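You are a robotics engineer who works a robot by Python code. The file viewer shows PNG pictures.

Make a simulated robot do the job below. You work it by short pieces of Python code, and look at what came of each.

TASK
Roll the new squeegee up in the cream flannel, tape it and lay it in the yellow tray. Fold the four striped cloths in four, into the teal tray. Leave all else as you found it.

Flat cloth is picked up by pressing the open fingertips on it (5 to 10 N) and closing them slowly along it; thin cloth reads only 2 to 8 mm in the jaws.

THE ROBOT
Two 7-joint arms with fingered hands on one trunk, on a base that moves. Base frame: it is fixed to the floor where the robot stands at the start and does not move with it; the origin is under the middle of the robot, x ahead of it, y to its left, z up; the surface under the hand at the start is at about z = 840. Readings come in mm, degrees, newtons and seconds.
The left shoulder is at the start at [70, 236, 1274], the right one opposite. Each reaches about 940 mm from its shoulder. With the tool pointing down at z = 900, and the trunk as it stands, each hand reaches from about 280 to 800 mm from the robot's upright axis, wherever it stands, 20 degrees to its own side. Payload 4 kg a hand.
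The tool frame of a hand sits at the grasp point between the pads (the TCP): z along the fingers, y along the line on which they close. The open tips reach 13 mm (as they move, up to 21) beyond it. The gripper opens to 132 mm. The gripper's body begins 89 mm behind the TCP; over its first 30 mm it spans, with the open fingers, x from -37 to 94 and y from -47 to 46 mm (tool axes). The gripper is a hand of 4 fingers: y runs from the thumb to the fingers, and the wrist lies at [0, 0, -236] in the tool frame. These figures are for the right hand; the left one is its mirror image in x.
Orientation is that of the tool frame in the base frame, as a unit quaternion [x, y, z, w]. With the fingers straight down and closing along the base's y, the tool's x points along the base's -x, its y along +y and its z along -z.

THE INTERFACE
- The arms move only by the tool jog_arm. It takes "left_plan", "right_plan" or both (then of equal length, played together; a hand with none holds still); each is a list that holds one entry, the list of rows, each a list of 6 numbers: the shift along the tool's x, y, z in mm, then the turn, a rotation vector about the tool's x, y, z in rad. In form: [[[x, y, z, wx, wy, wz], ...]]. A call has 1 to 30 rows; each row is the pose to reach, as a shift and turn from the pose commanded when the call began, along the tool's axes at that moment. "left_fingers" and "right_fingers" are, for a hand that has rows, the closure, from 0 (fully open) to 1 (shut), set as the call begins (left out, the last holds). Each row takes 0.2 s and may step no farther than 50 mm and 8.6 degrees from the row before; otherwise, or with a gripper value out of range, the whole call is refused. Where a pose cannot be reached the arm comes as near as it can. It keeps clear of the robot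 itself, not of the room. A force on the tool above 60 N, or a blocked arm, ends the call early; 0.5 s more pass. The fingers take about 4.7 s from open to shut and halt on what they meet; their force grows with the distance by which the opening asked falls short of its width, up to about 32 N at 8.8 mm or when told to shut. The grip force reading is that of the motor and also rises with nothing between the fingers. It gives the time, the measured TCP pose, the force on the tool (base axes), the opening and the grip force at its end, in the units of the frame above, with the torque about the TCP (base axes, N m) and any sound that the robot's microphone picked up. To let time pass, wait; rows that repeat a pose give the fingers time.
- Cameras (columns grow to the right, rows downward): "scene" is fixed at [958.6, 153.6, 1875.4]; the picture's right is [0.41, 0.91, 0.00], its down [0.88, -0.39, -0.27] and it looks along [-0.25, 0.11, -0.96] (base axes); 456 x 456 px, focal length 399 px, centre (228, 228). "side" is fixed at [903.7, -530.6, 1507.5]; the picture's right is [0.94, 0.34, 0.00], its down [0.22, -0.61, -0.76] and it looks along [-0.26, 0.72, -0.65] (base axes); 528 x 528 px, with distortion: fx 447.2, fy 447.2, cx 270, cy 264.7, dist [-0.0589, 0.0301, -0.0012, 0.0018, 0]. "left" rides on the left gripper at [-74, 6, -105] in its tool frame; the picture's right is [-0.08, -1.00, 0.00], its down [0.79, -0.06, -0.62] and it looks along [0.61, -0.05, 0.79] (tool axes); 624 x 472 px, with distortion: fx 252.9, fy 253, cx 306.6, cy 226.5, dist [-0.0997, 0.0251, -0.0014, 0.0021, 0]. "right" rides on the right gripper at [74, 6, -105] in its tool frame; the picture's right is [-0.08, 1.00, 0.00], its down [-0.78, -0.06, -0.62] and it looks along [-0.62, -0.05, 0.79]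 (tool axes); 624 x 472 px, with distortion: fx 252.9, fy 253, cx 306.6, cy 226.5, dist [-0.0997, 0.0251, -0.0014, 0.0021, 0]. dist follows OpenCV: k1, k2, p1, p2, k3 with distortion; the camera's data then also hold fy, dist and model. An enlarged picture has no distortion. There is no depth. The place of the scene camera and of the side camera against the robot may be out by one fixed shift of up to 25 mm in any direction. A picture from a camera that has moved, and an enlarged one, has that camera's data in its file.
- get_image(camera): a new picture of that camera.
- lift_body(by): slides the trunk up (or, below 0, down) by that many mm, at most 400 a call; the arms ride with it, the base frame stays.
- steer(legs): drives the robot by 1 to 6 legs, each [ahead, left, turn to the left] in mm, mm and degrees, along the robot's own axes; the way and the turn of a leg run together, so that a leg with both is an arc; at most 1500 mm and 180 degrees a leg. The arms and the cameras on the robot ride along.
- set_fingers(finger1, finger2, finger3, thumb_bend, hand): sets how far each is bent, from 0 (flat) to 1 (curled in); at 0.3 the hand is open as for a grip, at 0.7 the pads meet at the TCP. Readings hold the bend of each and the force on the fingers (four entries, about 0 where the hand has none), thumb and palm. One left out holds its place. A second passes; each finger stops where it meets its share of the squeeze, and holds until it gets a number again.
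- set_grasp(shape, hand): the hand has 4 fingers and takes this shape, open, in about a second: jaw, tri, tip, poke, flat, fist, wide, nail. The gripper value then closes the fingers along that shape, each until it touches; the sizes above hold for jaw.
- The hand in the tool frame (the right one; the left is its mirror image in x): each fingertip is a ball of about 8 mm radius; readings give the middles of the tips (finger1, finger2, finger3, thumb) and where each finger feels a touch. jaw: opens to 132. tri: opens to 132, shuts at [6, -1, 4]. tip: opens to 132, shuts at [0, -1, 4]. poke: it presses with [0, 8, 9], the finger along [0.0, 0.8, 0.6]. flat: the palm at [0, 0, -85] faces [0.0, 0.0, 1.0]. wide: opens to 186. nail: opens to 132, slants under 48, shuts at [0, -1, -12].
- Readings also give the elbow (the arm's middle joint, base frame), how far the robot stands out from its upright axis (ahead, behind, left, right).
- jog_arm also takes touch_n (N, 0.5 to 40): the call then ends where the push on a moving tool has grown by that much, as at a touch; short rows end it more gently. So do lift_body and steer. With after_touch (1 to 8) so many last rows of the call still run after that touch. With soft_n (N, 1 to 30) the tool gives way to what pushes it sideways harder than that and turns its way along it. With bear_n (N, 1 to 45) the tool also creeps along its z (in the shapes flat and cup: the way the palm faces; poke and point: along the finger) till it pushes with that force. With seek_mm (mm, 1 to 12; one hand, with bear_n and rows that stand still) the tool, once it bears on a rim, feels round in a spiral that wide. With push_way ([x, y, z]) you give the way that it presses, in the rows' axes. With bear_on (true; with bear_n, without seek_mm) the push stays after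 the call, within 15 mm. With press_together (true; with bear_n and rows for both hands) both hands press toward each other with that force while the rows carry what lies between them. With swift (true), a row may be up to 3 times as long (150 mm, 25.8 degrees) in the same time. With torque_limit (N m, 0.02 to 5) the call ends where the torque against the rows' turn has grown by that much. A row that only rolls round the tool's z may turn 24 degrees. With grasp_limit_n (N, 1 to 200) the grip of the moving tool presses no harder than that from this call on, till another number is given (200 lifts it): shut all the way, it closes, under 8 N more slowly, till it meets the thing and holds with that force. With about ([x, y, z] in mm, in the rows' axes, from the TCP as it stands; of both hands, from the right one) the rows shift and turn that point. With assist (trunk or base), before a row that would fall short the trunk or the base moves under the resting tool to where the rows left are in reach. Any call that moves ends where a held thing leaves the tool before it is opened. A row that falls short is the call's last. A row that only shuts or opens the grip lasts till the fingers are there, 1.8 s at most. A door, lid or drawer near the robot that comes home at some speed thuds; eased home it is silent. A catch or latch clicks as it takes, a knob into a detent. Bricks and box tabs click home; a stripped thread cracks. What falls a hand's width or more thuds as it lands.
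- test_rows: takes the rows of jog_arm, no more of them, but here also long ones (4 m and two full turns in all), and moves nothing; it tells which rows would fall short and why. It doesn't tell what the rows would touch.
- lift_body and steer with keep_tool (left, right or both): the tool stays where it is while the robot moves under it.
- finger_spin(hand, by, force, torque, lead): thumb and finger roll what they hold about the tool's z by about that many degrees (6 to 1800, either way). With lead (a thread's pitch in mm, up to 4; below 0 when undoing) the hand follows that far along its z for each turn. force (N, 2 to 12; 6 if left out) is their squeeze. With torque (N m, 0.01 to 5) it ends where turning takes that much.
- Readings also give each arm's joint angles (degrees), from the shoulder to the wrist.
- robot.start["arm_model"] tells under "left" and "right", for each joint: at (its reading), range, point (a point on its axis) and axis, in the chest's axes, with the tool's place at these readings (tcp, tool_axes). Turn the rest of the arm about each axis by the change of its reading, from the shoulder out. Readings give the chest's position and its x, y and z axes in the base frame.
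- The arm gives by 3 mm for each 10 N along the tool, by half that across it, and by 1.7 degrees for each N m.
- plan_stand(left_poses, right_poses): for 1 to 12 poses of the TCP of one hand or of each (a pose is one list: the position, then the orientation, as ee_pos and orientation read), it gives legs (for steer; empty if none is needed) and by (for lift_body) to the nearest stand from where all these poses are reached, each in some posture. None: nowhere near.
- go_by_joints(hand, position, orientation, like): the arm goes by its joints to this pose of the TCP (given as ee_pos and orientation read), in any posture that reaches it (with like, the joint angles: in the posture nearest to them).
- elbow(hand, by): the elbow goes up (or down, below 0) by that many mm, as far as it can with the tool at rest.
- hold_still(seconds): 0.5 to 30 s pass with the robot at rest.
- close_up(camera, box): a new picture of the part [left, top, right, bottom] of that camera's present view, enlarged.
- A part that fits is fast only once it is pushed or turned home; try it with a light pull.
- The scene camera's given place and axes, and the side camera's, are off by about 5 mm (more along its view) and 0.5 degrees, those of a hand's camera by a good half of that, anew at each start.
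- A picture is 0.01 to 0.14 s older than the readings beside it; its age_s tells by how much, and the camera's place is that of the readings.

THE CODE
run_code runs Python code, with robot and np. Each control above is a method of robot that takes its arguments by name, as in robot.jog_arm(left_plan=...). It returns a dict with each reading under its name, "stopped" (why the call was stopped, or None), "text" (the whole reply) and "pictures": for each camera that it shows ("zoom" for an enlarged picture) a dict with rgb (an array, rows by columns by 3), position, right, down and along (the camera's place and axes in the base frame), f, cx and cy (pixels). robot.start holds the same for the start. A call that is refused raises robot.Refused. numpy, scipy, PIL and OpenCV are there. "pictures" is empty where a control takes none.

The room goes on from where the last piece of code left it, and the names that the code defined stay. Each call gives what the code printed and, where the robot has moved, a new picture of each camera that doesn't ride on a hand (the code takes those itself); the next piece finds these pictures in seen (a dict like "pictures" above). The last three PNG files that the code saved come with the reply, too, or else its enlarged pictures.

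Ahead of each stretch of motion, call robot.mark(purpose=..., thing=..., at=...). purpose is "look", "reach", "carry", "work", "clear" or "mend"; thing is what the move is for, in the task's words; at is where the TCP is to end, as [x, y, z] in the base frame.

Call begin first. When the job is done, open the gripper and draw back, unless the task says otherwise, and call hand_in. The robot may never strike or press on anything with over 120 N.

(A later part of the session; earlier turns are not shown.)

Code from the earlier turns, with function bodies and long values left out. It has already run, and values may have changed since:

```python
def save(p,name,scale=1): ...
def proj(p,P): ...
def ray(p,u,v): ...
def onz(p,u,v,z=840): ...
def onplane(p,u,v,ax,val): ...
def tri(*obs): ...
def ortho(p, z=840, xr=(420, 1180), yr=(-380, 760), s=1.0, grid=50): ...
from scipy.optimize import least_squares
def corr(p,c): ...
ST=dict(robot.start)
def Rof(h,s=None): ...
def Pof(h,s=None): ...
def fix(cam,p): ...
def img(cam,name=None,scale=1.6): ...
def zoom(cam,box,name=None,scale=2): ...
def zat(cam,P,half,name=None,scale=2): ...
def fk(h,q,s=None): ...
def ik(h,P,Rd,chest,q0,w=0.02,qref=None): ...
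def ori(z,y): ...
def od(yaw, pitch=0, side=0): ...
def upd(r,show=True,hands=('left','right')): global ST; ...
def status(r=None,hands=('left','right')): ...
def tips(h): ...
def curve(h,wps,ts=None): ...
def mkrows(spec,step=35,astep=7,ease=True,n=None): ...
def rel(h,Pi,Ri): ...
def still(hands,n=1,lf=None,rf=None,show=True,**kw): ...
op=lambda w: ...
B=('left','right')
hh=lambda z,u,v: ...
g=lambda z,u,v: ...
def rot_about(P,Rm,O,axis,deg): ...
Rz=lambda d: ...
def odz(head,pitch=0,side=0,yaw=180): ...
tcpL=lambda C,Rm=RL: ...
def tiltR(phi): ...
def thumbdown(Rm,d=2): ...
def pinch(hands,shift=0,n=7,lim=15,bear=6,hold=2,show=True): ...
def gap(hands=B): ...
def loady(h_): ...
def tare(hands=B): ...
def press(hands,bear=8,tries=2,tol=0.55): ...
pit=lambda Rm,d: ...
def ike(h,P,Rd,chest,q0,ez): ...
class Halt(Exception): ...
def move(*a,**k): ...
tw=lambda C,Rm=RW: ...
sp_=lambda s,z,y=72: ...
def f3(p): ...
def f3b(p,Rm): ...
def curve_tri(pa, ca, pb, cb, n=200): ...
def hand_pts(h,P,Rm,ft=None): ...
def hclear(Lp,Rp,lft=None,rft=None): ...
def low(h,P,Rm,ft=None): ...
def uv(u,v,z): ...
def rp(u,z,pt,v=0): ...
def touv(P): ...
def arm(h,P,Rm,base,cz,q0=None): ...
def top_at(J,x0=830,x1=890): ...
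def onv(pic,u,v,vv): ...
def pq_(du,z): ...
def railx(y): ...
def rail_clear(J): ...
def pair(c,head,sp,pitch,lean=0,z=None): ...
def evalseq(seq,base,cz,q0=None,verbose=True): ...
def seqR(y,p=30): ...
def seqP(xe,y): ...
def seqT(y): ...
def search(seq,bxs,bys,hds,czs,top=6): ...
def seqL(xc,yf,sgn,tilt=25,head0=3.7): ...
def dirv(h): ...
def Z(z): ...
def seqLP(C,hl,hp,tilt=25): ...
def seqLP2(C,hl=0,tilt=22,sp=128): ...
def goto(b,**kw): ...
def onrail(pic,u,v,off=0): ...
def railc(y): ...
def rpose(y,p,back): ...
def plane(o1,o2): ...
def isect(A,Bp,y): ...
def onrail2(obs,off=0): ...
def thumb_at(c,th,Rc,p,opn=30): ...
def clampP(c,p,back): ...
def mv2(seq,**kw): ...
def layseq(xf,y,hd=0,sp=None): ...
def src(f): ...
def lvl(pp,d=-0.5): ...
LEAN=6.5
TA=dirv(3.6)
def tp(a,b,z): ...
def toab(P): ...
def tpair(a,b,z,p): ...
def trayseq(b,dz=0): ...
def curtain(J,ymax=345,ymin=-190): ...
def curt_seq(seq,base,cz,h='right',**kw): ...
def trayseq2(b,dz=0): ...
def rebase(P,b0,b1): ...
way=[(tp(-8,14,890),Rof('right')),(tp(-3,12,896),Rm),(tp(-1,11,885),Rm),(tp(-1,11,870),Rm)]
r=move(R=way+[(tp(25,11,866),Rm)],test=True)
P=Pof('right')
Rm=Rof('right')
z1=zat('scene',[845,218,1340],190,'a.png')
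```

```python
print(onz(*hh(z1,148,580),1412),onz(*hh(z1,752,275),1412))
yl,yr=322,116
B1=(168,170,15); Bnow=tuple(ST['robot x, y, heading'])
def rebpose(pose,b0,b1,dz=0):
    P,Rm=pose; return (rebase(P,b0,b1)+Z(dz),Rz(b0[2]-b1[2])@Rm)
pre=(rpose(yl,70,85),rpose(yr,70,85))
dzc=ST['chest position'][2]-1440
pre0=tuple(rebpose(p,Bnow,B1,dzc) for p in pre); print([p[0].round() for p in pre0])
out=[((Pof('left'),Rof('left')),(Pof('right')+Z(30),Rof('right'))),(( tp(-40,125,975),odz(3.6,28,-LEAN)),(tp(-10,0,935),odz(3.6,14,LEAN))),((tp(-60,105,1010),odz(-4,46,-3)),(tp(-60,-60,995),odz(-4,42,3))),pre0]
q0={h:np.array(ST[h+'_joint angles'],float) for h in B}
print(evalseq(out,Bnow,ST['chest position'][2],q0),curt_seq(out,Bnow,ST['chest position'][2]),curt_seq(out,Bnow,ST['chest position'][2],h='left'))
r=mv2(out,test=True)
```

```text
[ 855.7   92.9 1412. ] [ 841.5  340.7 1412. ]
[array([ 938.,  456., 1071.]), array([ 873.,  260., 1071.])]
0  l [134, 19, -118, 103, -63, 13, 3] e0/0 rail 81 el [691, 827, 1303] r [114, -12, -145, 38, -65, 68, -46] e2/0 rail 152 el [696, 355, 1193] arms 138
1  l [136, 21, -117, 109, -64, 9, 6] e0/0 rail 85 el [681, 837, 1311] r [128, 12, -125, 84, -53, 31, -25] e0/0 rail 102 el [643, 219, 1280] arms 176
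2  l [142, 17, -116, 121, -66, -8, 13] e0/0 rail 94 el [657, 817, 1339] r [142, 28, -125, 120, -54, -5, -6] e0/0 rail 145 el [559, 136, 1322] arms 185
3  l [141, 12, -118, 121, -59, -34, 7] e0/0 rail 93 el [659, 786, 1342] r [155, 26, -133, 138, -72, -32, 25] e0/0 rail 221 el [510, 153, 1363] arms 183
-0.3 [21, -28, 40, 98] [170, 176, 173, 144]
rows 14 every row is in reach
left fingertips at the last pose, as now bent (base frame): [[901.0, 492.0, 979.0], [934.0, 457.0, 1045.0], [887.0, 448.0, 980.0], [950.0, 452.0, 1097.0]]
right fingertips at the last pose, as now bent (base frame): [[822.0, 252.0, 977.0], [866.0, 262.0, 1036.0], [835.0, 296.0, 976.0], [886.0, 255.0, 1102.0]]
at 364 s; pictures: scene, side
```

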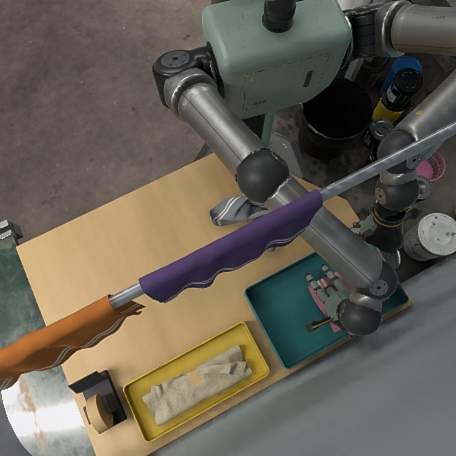

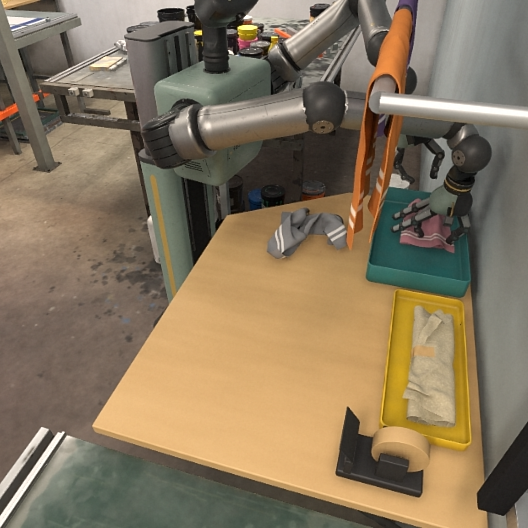

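```python
yl,yr=321,114
pre=(rpose(yl,70,85),rpose(yr,70,85)); pre0=tuple(rebpose(p,Bnow,B1,dzc) for p in pre)
out=[((Pof('left'),Rof('left')),(Pof('right')+Z(25)-TA*4,odz(3.6,0,LEAN))),((tp(-40,125,972),odz(3.6,28,-LEAN)),(tp(-25,12,925),odz(3.6,12,LEAN))),((tp(-60,112,1000),odz(0,42,-4)),(tp(-75,-15,978),odz(0,38,4))),pre0]
print(evalseq(out,Bnow,ST['chest position'][2],q0,verbose=False),curt_seq(out,Bnow,ST['chest position'][2]))
r=mv2(out,test=True)
if 'every row' in r['text']:
    robot.mark(purpose='clear',thing='pink striped cloth',at=((pre0[0][0]+pre0[1][0])/2).round().tolist())
    mv2(out,step=30,lf=op(44),rf=op(44))
    z3=zat('scene',tp(-10,60,860),170,'a.png'); z4=zat('side',tp(-10,60,880),170,'b.png')
```

```text
5.5 [-9, -15, 55, 99]
rows 14 every row is in reach
left fingertips at the last pose, as now bent (base frame): [[901.0, 491.0, 979.0], [934.0, 456.0, 1045.0], [886.0, 447.0, 980.0], [949.0, 451.0, 1097.0]]
right fingertips at the last pose, as now bent (base frame): [[822.0, 250.0, 977.0], [865.0, 260.0, 1036.0], [835.0, 294.0, 976.0], [885.0, 253.0, 1102.0]]
t 367.4 stopped: None | ["left joints allow a turn about the tool's z of: [190.0, -170.0]", "right joints allow a turn about the tool's z of: [140.0, -200.0]"]
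  L [937.6, 454.9, 1070.7] z [0.89, -0.3, -0.34] y [-0.33, 0.11, -0.94] F [-1.6, 1.3, 0.4] w 44.8 g 0.1 ff [0.1, 0.1, 0.0, 0.0, 0.0, 0.1] q [142, 13, -117, 122, -59, -34, 8] el [658.9, 788.1, 1342.1]
  R [871.2, 257.4, 1068.5] z [0.89, -0.29, -0.34] y [-0.32, 0.11, -0.94] F [0.0, 0.0, 0.7] w 43.3 g 0.1 ff [0.1, 0.0, 0.0, 0.0, 0.0, 0.1] q [151, 29, -128, 140, -78, -33, 26] el [521.0, 134.9, 1349.1]
at 367 s; pictures: scene, side, a.png, b.png
```

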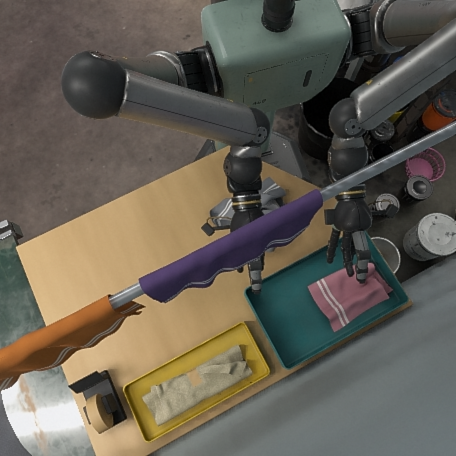

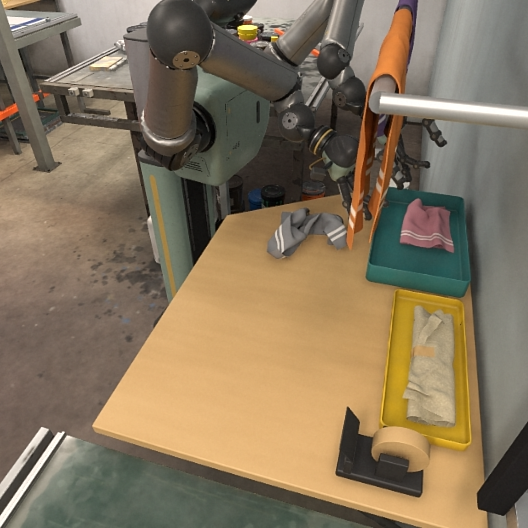

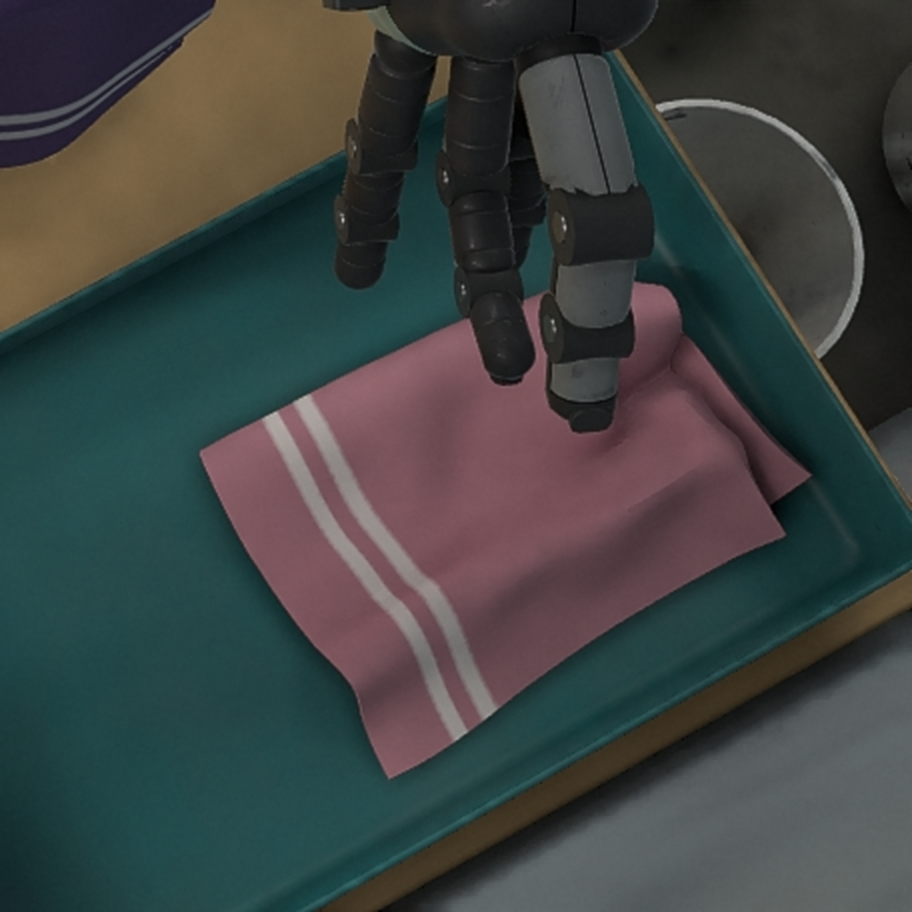

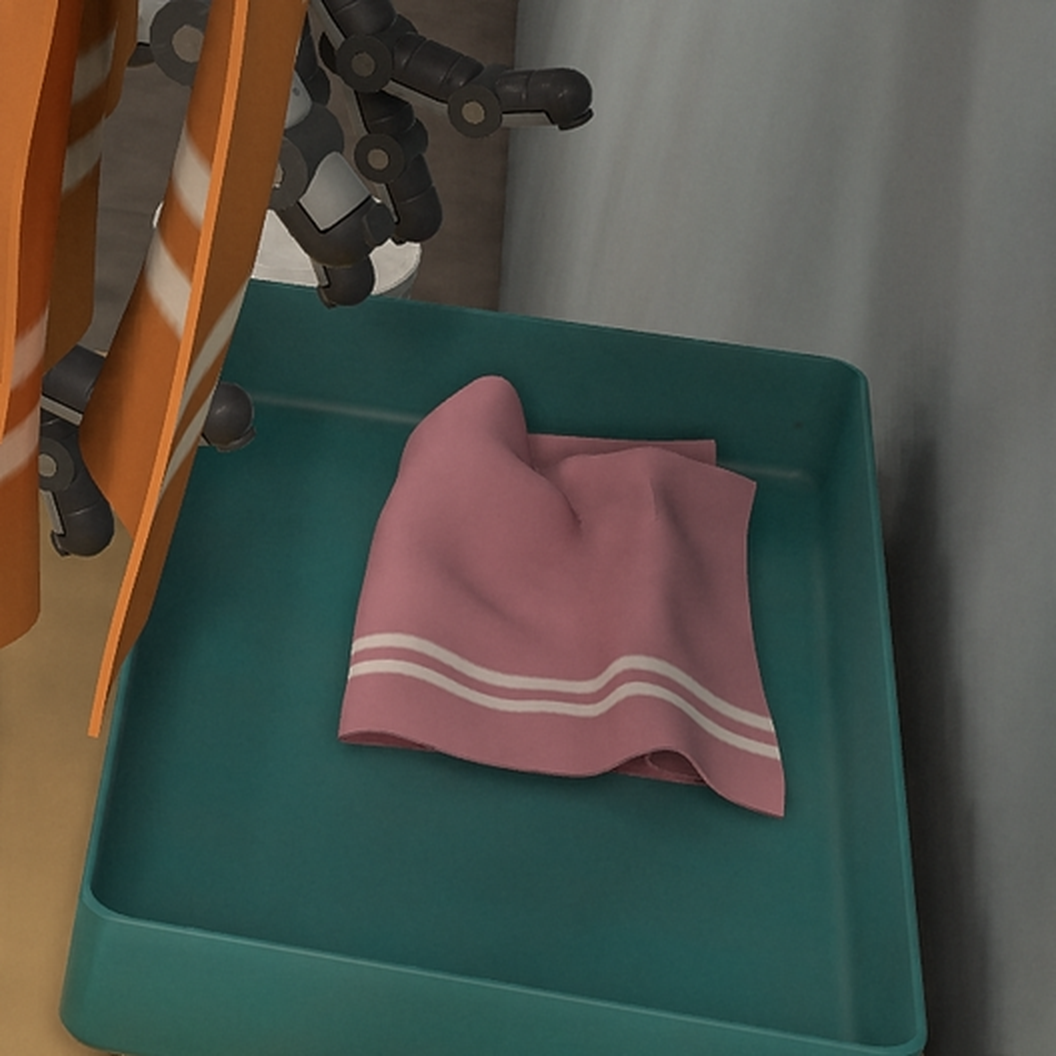

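```python
for nm,o in (('near-right',(hh(z3,200,453),hh(z4,338,738))),('far-right',(hh(z3,388,778),hh(z4,783,816))),('far-left',(hh(z3,785,537),hh(z4,755,483))),('bulge',(hh(z3,665,290),hh(z4,495,377)))):
    X,e=tri(*o); print(nm,toab(X).round(1),e)
robot.mark(purpose='reach',thing='purple striped cloth',at=((pre[0][0]+pre[1][0])/2).round().tolist())
r=goto(B1,); print(r['stopped'],[Pof(h).round() for h in B])
if not r['stopped'] and max(Pof(h)[0]-railx(Pof(h)[1]) for h in B)<-55:
    upd(robot.lift_body(by=1440-ST['chest position'][2])); print(ST['chest position'])
    pl=img('left','a.png'); pr=img('right','b.png')
```

```text
near-right [-55.6 -17.8 847.3] [0.7, 0.7]
far-right [ 73.1 -17.8 845.4] [0.4, 0.4]
far-left [ 66.5 148.3 855.7] [1.1, 1.1]
bulge [-24.6 149.1 881. ] [2.1, 2.1]
t 370.0 stopped: None | []
  L [764.9, 338.6, 1070.2] z [0.94, 0.08, -0.34] y [-0.34, -0.03, -0.94] F [-1.9, 0.2, 0.5] w 44.8 g 0.0 ff [0.0, 0.0, 0.1, 0.0, 0.1, 0.1] q [142, 13, -117, 122, -59, -34, 7] el [375.8, 533.0, 1341.9]
  R [781.8, 130.9, 1068.1] z [0.94, 0.09, -0.34] y [-0.34, -0.03, -0.94] F [-0.3, 0.1, 0.3] w 43.3 g 0.1 ff [0.1, 0.0, 0.1, 0.0, 0.0, 0.0] q [151, 29, -128, 140, -78, -33, 26] el [509.2, -121.1, 1349.1]
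base [173.3, 181.0, 16.1] [176.7, 178.0, 1080.0]
None [array([ 765.,  339., 1070.]), array([ 782.,  131., 1068.])]
t 375.0 stopped: None | []
  L [764.4, 336.1, 1430.2] z [0.94, 0.08, -0.34] y [-0.34, -0.03, -0.94] F [-1.8, 0.4, 0.2] w 44.8 g 0.0 ff [0.0, 0.1, 0.0, 0.0, 0.0, 0.1] q [142, 13, -118, 122, -59, -34, 8] el [375.9, 531.0, 1703.0]
  R [781.5, 128.5, 1427.8] z [0.94, 0.09, -0.34] y [-0.34, -0.03, -0.94] F [-0.1, 0.0, 0.7] w 43.3 g 0.0 ff [0.1, 0.0, 0.1, 0.1, 0.0, 0.1] q [151, 28, -128, 140, -78, -33, 27] el [509.0, -121.1, 1709.9]
[177.3, 176.4, 1440.2]
at 375 s; pictures: scene, side, a.png, b.png
```

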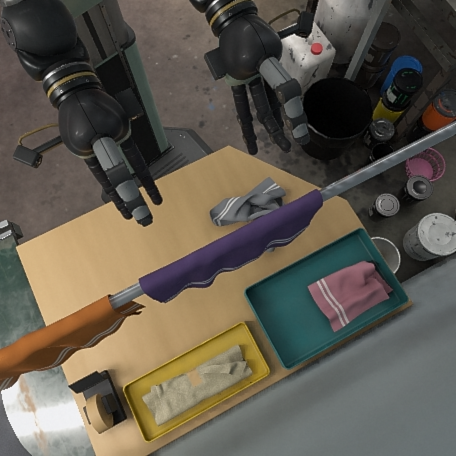

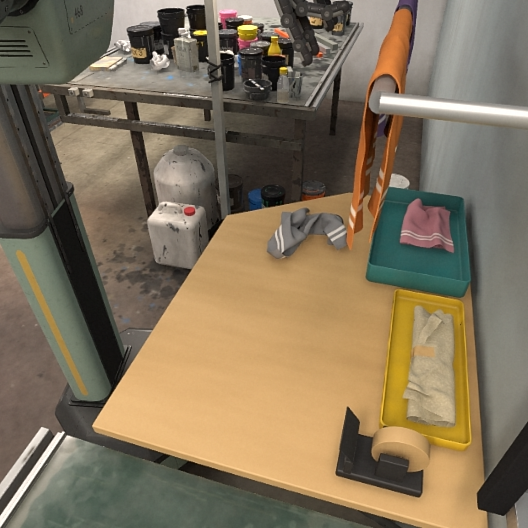

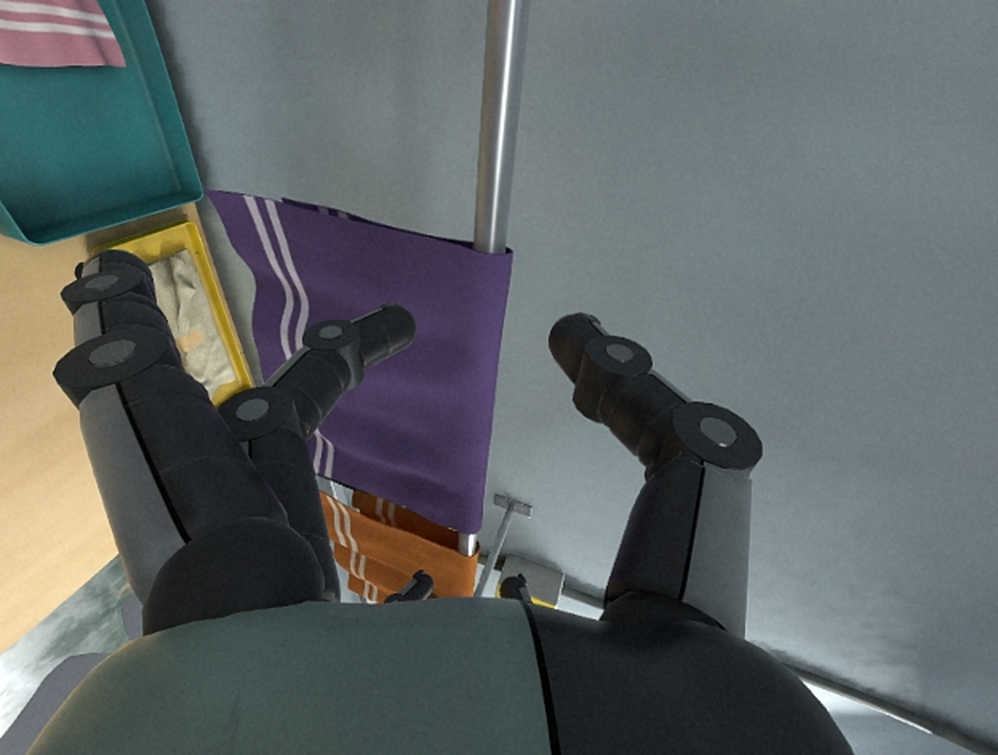

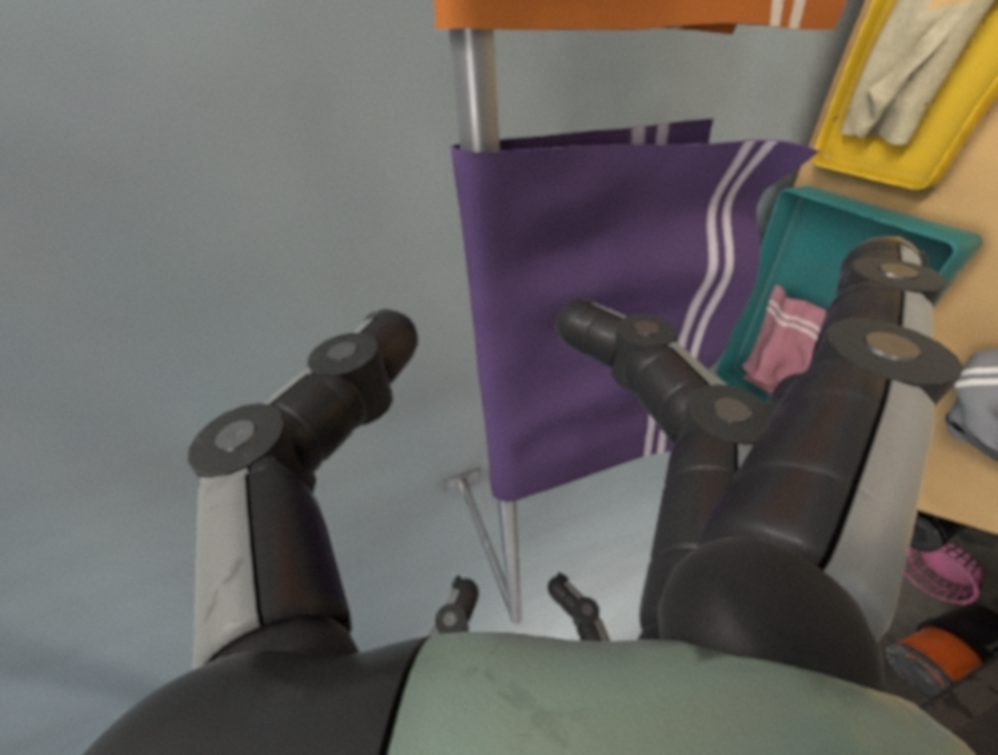

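```python
print('R front',onrail2(g(pr,818,150),-8).round(1),onrail2(g(pr,818,150),-16).round(1))
print('R back',tri(g(pr,712,120),hh(z1,232,638)),onrail2(g(pr,712,120),14).round(1))
print('L front',onrail2(g(pl,205,192),-8).round(1),onrail2(g(pl,205,192),-16).round(1))
print('L back',tri(g(pl,283,199),hh(z1,715,375)),onrail2(g(pl,283,199),14).round(1))
print('ends: L',tri(g(pl,512,250),g(pr,495,495)),'R',tri(g(pl,480,530),g(pr,453,147)))
print('rail centre at ends L',tri(g(pl,490,252),g(pr,508,501)),'R',tri(g(pl,468,534),g(pr,483,151)))
for nm,p,o in (('L',pl,(490,250)),('R',pr,(483,150))): print(nm,onrail2(g(p,*o),2).round(1))
zl=zoom('left',[115,90,345,200],'a.png'); zr=zoom('right',[270,40,530,160],'b.png')
```

```text
R front [ 846.3  112.2 1202.5] [ 838.5  108.9 1215.1]
R back (array([ 865.2,   96.3, 1269.2]), [0.9, 0.9]) [ 869.3   96.5 1265.2]
L front [ 831.2  342.2 1223.8] [ 823.  345. 1235.]
L back (array([ 843.4,  347.4, 1276.5]), [5.0, 5.0]) [ 853.4  339.2 1263.1]
ends: L (array([ 842.3,  339. , 1411.4]), [2.2, 2.2]) R (array([ 856. ,   90. , 1413.2]), [1.4, 1.4])
rail centre at ends L (array([ 833.5,  338.8, 1403.6]), [1.8, 1.8]) R (array([ 847.3,   90.8, 1404.6]), [2.2, 2.2])
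L [ 841.5  337.2 1402.8]
R [ 857.5   93.4 1398.7]
at 375 s; pictures: a.png, b.png
```

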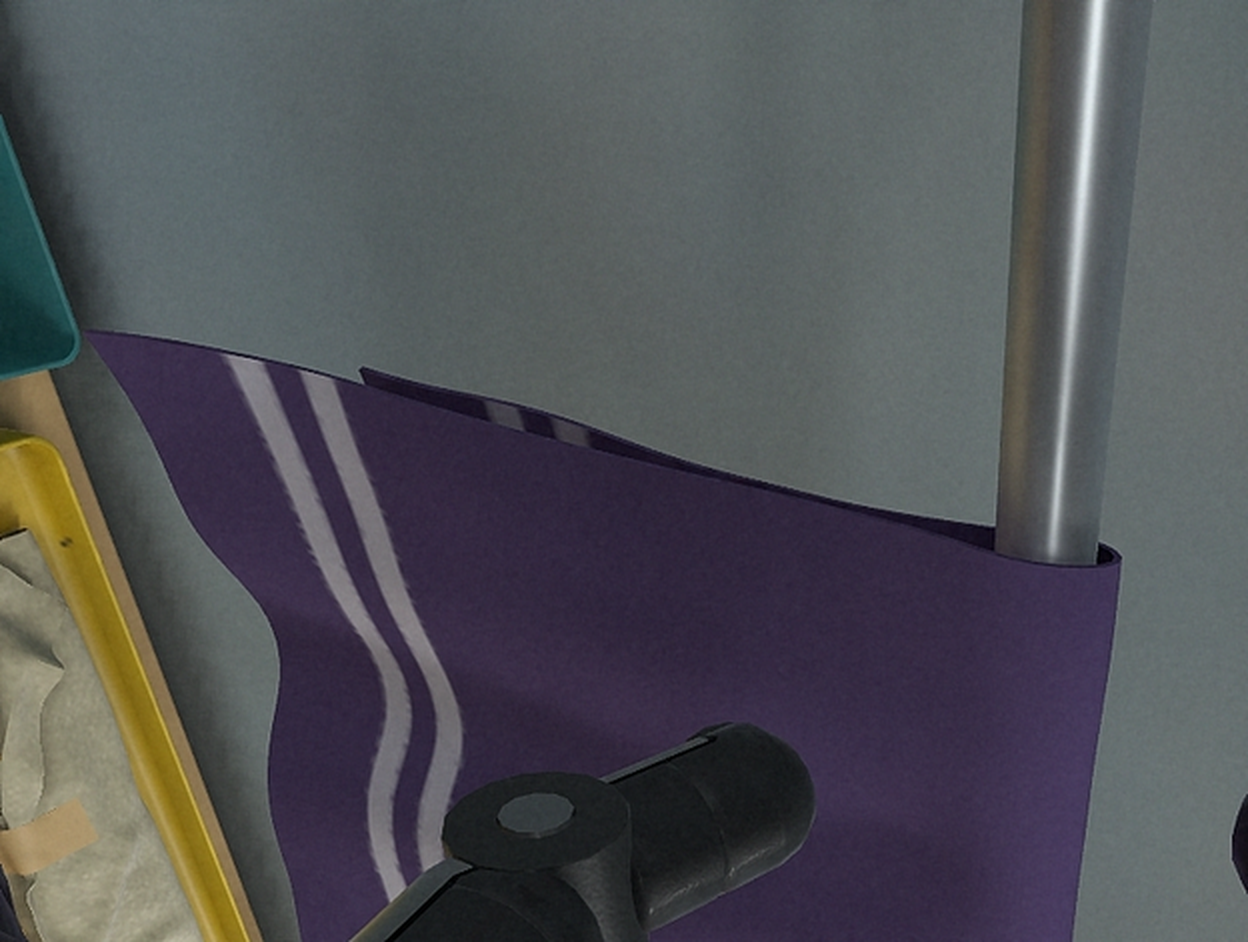

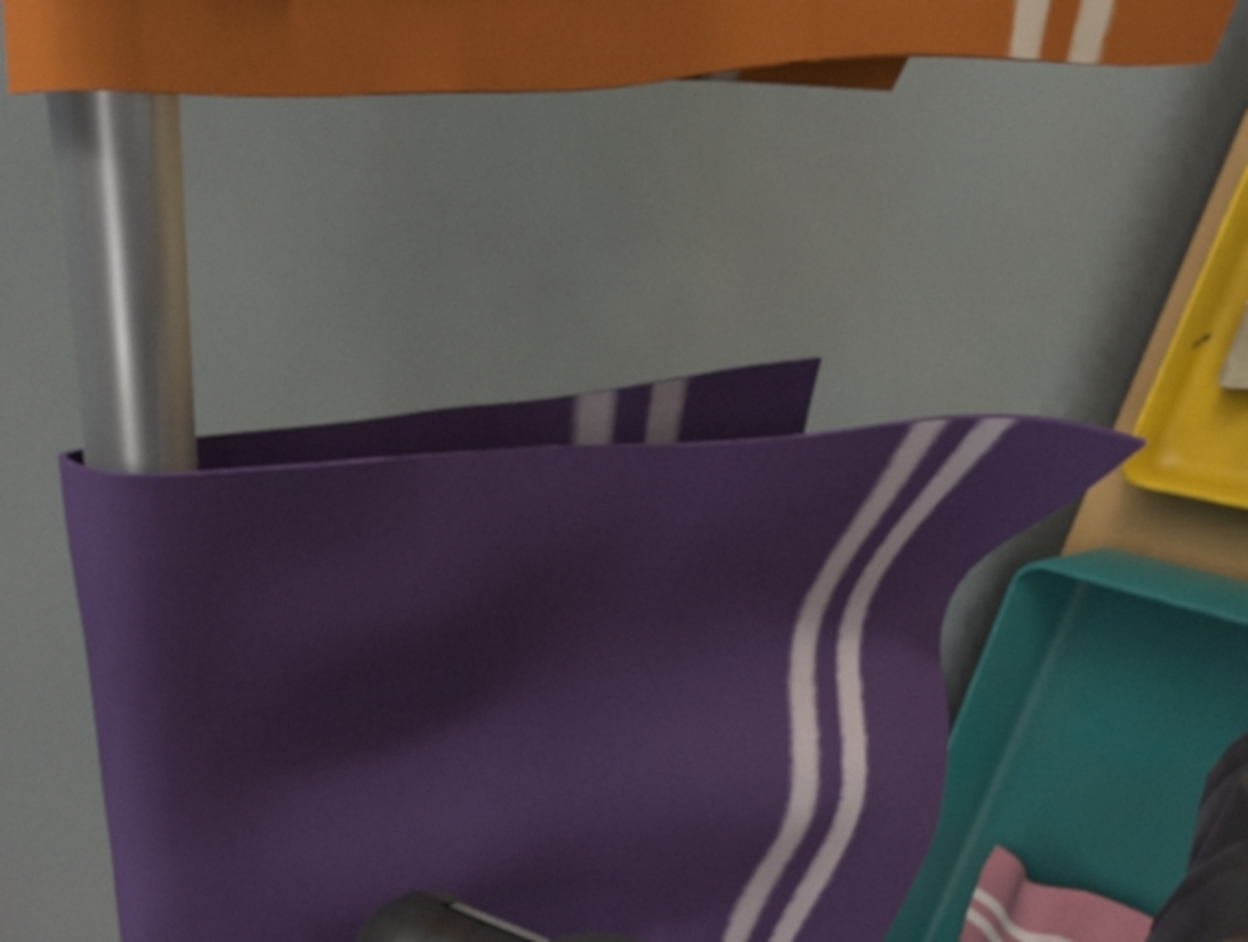

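```python
z2=zat('side',[840,110,1250],90,'a.png')
def along(obs,offs):
    for o in offs: print('   off',o,onrail2(obs,o).round(1))
print('R back stripes',[onrail2(hh(zr,u,v),10).round(1) for u,v in ((820,358),(671,380),(596,392))])
for off in (-10,-20,-30,-40):
    print('R front',off,[onrail2(hh(zr,u,v),off).round(1) for u,v in ((1145,440),(996,418),(929,420))])
print('L back stripes',[onrail2(hh(zl,u,v),10).round(1) for u,v in ((362,368),(500,405),(570,425))])
for off in (-5,-15,-25):
    print('L front',off,[onrail2(hh(zl,u,v),off).round(1) for u,v in ((85,330),(243,355),(318,375))])
```

```text
R back stripes [array([ 865.4,   94.8, 1268.6]), array([ 865.4,   94.6, 1300.6]), array([ 865.4,   94.7, 1315.8])]
R front -10 [array([ 844.3,  111.7, 1204.6]), array([ 844.9,  103.1, 1246. ]), array([ 845. ,  101.4, 1261.8])]
R front -20 [array([ 834.6,  107.6, 1220.4]), array([ 835.1,   99.5, 1259.2]), array([ 835.2,   98. , 1274. ])]
R front -30 [array([ 824.8,  103.5, 1236.3]), array([ 825.3,   96. , 1272.4]), array([ 825.4,   94.6, 1286.3])]
R front -40 [array([ 815.1,   99.4, 1252.1]), array([ 815.5,   92.4, 1285.6]), array([ 815.6,   91.1, 1298.5])]
L back stripes [array([ 849.2,  341.3, 1266.7]), array([ 849.3,  339.9, 1296.3]), array([ 849.4,  338.9, 1310.6])]
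L front -5 [array([ 834.2,  342.5, 1220.1]), array([ 834.1,  344. , 1256.4]), array([ 834.1,  343.3, 1272.2])]
L front -15 [array([ 823.9,  345.9, 1234. ]), array([ 823.9,  347.3, 1268.2]), array([ 823.9,  346.6, 1283.1])]
L front -25 [array([ 813.7,  349.3, 1247.9]), array([ 813.6,  350.6, 1280. ]), array([ 813.7,  349.9, 1294. ])]
at 375 s; pictures: a.png
```

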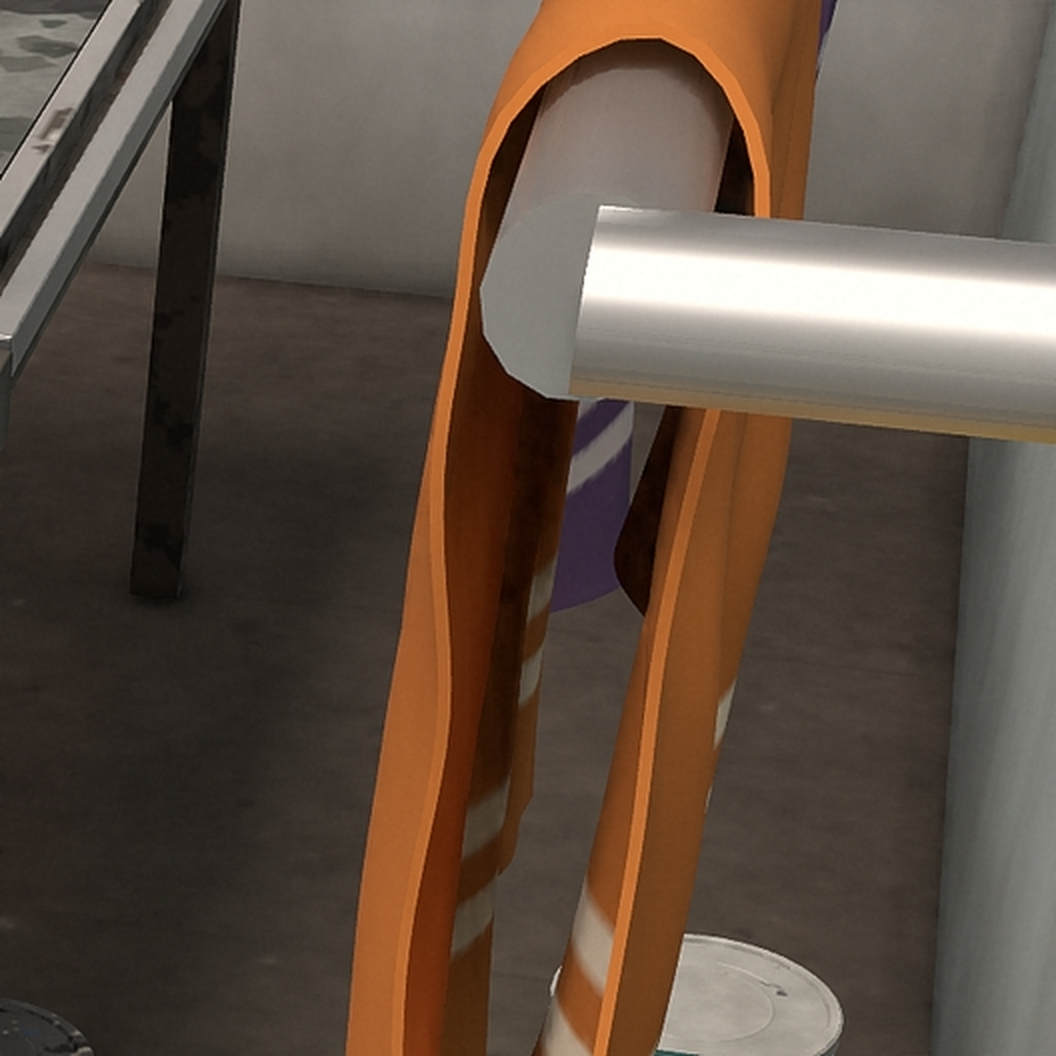

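```python
def railfit(obs,R=8):
    # obs: list of (pic,u,v) on the rail's two outline edges -> axis offset from railx and height
    d=np.array([-0.0655,1,0]); d/=np.linalg.norm(d)
    def f(p):
        A=np.array([railx(200)+p[0],200,p[1]]); out=[]
        for o_ in obs:
            o,r=ray(*o_); n=np.cross(r,d); n/=np.linalg.norm(n); out.append(abs((A-o)@n)-R)
        return out
    r=least_squares(f,[2,1402]); return r.x.round(1),np.round(r.fun,1)
print(railfit([hh(zl,997,540),hh(zl,1100,540),hh(zl,1021,60),hh(zl,1147,60)]))
print(railfit([hh(zr,83,440),hh(zr,196,440),hh(zr,50,110),hh(zr,180,110)]))
o,r=ray(*hh(z2,580,603)); print([(o+r*(y-o[1])/r[1]).round(1) for y in (105,120,135)])
```

```text
(array([   5.5, 1401.5]), array([-0.2,  0.3,  0.2, -0.3]))
(array([   2.1, 1399.8]), array([ 0.1,  0. , -0.1, -0. ]))
[array([ 850.6,  105. , 1242.3]), array([ 849.2,  120. , 1235.7]), array([ 847.9,  135. , 1229.2])]
at 375 s; pictures: none, as the robot has not moved
```

```python
cL=np.array([railx(319)+3.5,319,1402.]); cR=np.array([railx(112)+2.2,112,1400.4]); p_=76
seq=[(clampP(cL,p_,42),clampP(cR,p_,42)),(clampP(cL,p_,4.5),clampP(cR,p_,4.5))]
r=mv2(seq,step=16,test=True)
if 'every row' in r['text']:
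    robot.mark(purpose='reach',thing='purple striped cloth',at=((seq[1][0][0]+seq[1][1][0])/2).round().tolist())
    mv2(seq,step=16,lf=op(34),rf=op(34))
    pl=img('left','a.png'); pr=img('right','b.png')
```

```text
rows 7 every row is in reach
left fingertips at the last pose, as now bent (base frame): [[802.0, 340.0, 1308.0], [838.0, 319.0, 1374.0], [805.0, 294.0, 1308.0], [850.0, 320.0, 1433.0]]
right fingertips at the last pose, as now bent (base frame): [[817.0, 87.0, 1305.0], [850.0, 112.0, 1372.0], [816.0, 133.0, 1307.0], [863.0, 113.0, 1432.0]]
t 377.5 stopped: None | ["left joints allow a turn about the tool's z of: [100.0, -360.0]", "right joints allow a turn about the tool's z of: [160.0, -190.0]"]
  L [839.9, 318.6, 1404.3] z [0.97, 0.06, -0.24] y [-0.24, -0.01, -0.97] F [-2.2, 0.4, 0.3] w 35.3 g 0.1 ff [0.0, 0.0, 0.0, 0.0, 0.0, 0.0] q [133, 6, -123, 109, -49, -44, -1] el [426.1, 504.9, 1665.9]
  R [852.3, 112.7, 1402.4] z [0.97, 0.06, -0.24] y [-0.24, -0.02, -0.97] F [0.0, -0.2, 0.6] w 34.6 g 0.0 ff [0.0, 0.0, 0.1, 0.0, 0.1, 0.0] q [142, 32, -135, 131, -72, -50, 17] el [551.1, -130.1, 1669.0]
at 378 s; pictures: scene, side, a.png, b.png
```

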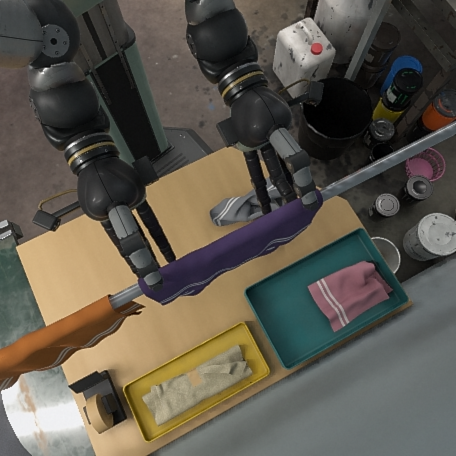

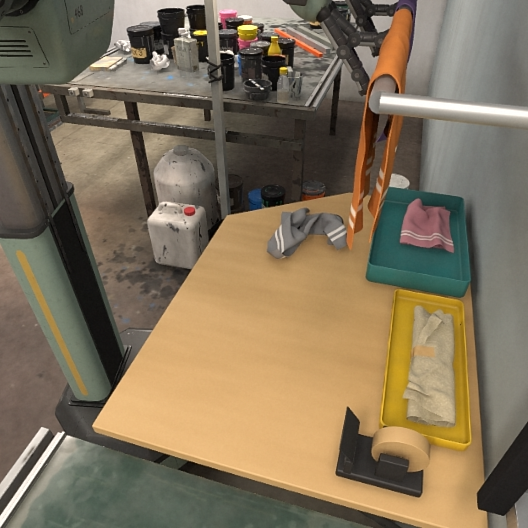

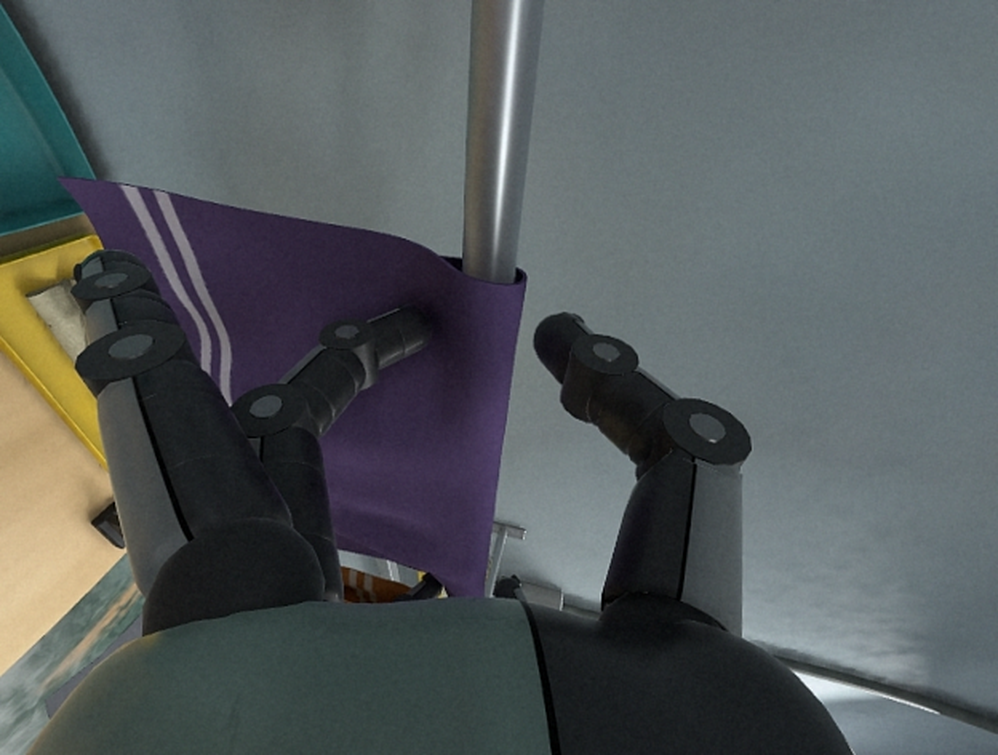

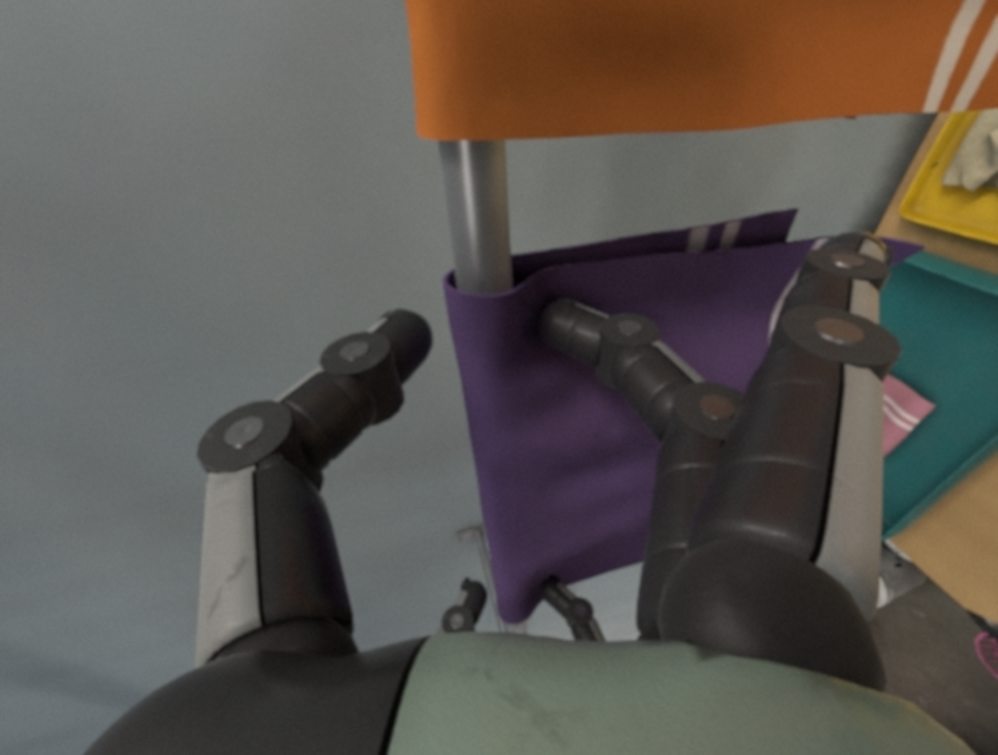

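```python
cL=cL+Z(1.5)
robot.mark(purpose='work',thing='purple striped cloth: pinch its middle off the rail',at=((clampP(cL,p_,32)[0]+clampP(cR,p_,32)[0])/2).round().tolist())
mv2([(clampP(cL,p_,4.5),clampP(cR,p_,4.5))],n=2,hold=4,lf=1,rf=1,grasp_limit_n=8); gap()
pl=img('left','a.png'); pr=img('right','b.png')
```

```text
t 380.2 stopped: None | ["left joints allow a turn about the tool's z of: [100.0, -360.0]", "right joints allow a turn about the tool's z of: [160.0, -190.0]"]
  L [838.8, 319.2, 1405.0] z [0.97, 0.06, -0.24] y [-0.24, -0.01, -0.97] F [-4.0, 0.2, 1.5] w 10.4 g 8.4 ff [0.0, 0.1, 0.0, 0.0, 0.3, 0.0] q [133, 6, -123, 109, -49, -44, -1] el [426.1, 506.0, 1665.9]
  R [851.6, 111.8, 1401.9] z [0.97, 0.06, -0.24] y [-0.24, -0.01, -0.97] F [-0.3, -0.4, 0.7] w 9.3 g 8.0 ff [0.0, 0.1, 0.1, 0.1, 0.0, 0.0] q [142, 31, -135, 131, -72, -50, 19] el [550.1, -126.0, 1670.1]
left gap 33.3 [[1.2, 15.8, 7.0], [0.5, -17.4, 4.0]] g 8.4
right gap 32.9 [[-0.2, 14.6, 6.6], [0.7, -18.1, 3.4]] g 8.0
at 381 s; pictures: scene, side, a.png, b.png
```

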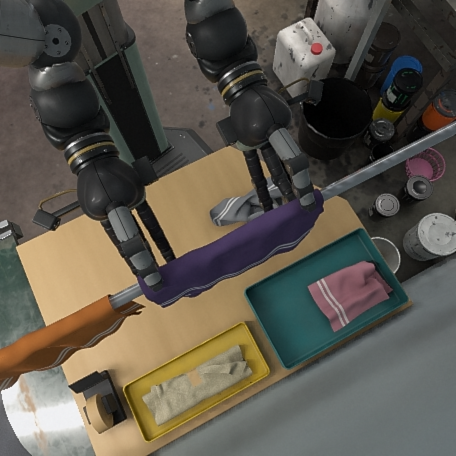

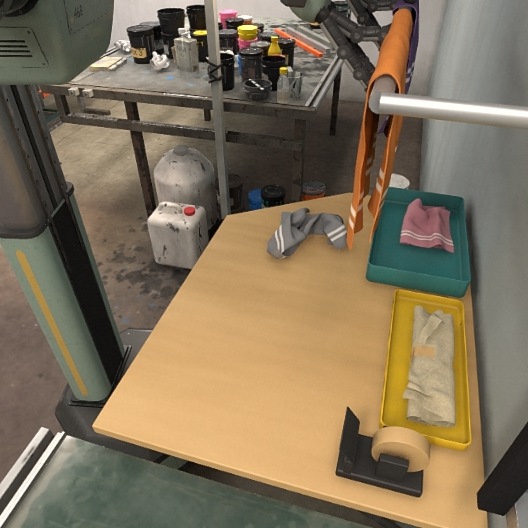

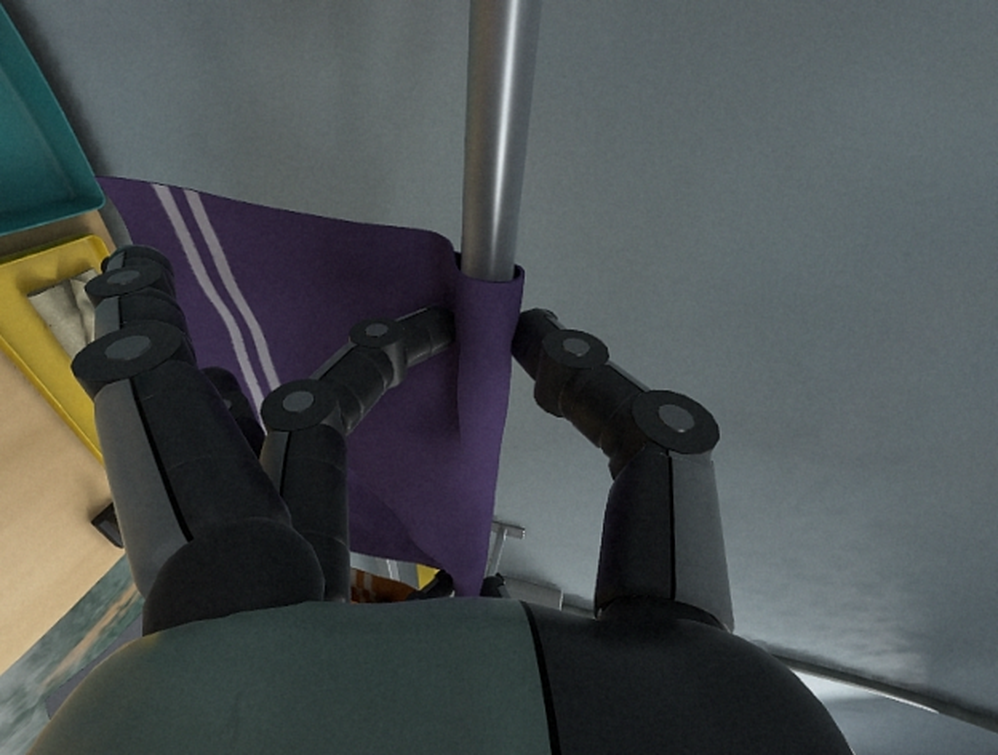

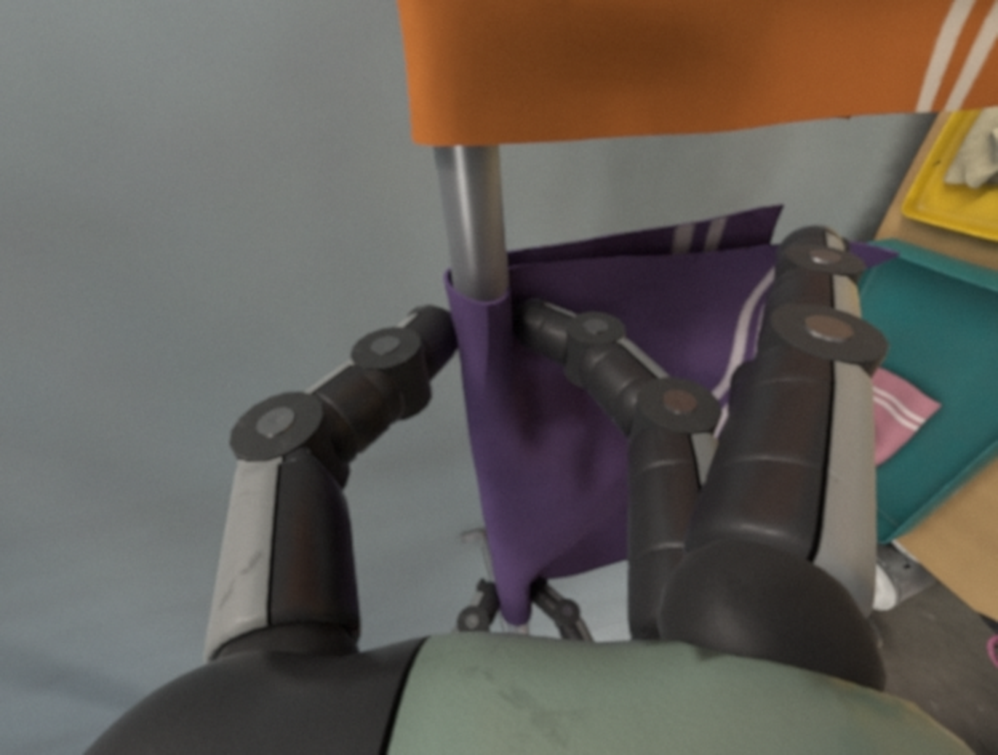

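```python
seq=[(clampP(cL-Z(2),p_,5.5),clampP(cR-Z(0.5),p_,5.5)),(clampP(cL-Z(1),p_,32),clampP(cR,p_,32))]
mv2(seq,step=3,ease=False,hold=3,lf=1,rf=1,grasp_limit_n=15); gap()
pl=img('left','a.png'); pr=img('right','b.png')
```

```text
t 383.6 stopped: None | ["left joints allow a turn about the tool's z of: [120.0, -360.0]", "right joints allow a turn about the tool's z of: [140.0, -200.0]"]
  L [814.9, 317.0, 1409.8] z [0.97, 0.06, -0.24] y [-0.24, -0.02, -0.97] F [-1.8, 0.4, 0.4] w 7.6 g 15.0 ff [0.0, 0.0, 0.1, 0.0, 0.0, 0.0] q [135, 7, -121, 114, -54, -45, 4] el [417.7, 509.0, 1673.1]
  R [825.7, 109.3, 1407.8] z [0.97, 0.06, -0.24] y [-0.24, -0.02, -0.97] F [-0.1, -0.2, 0.6] w 6.7 g 15.5 ff [0.0, 0.1, 0.0, 0.0, 0.0, 0.0] q [144, 29, -134, 136, -78, -48, 27] el [541.0, -117.2, 1682.9]
left gap 18.2 [[0.0, 5.7, 2.5], [0.0, -12.5, 3.2]] g 15.0
right gap 17.5 [[-0.2, 6.2, 2.8], [-0.2, -11.3, 2.4]] g 15.5
at 385 s; pictures: scene, side, a.png, b.png
```

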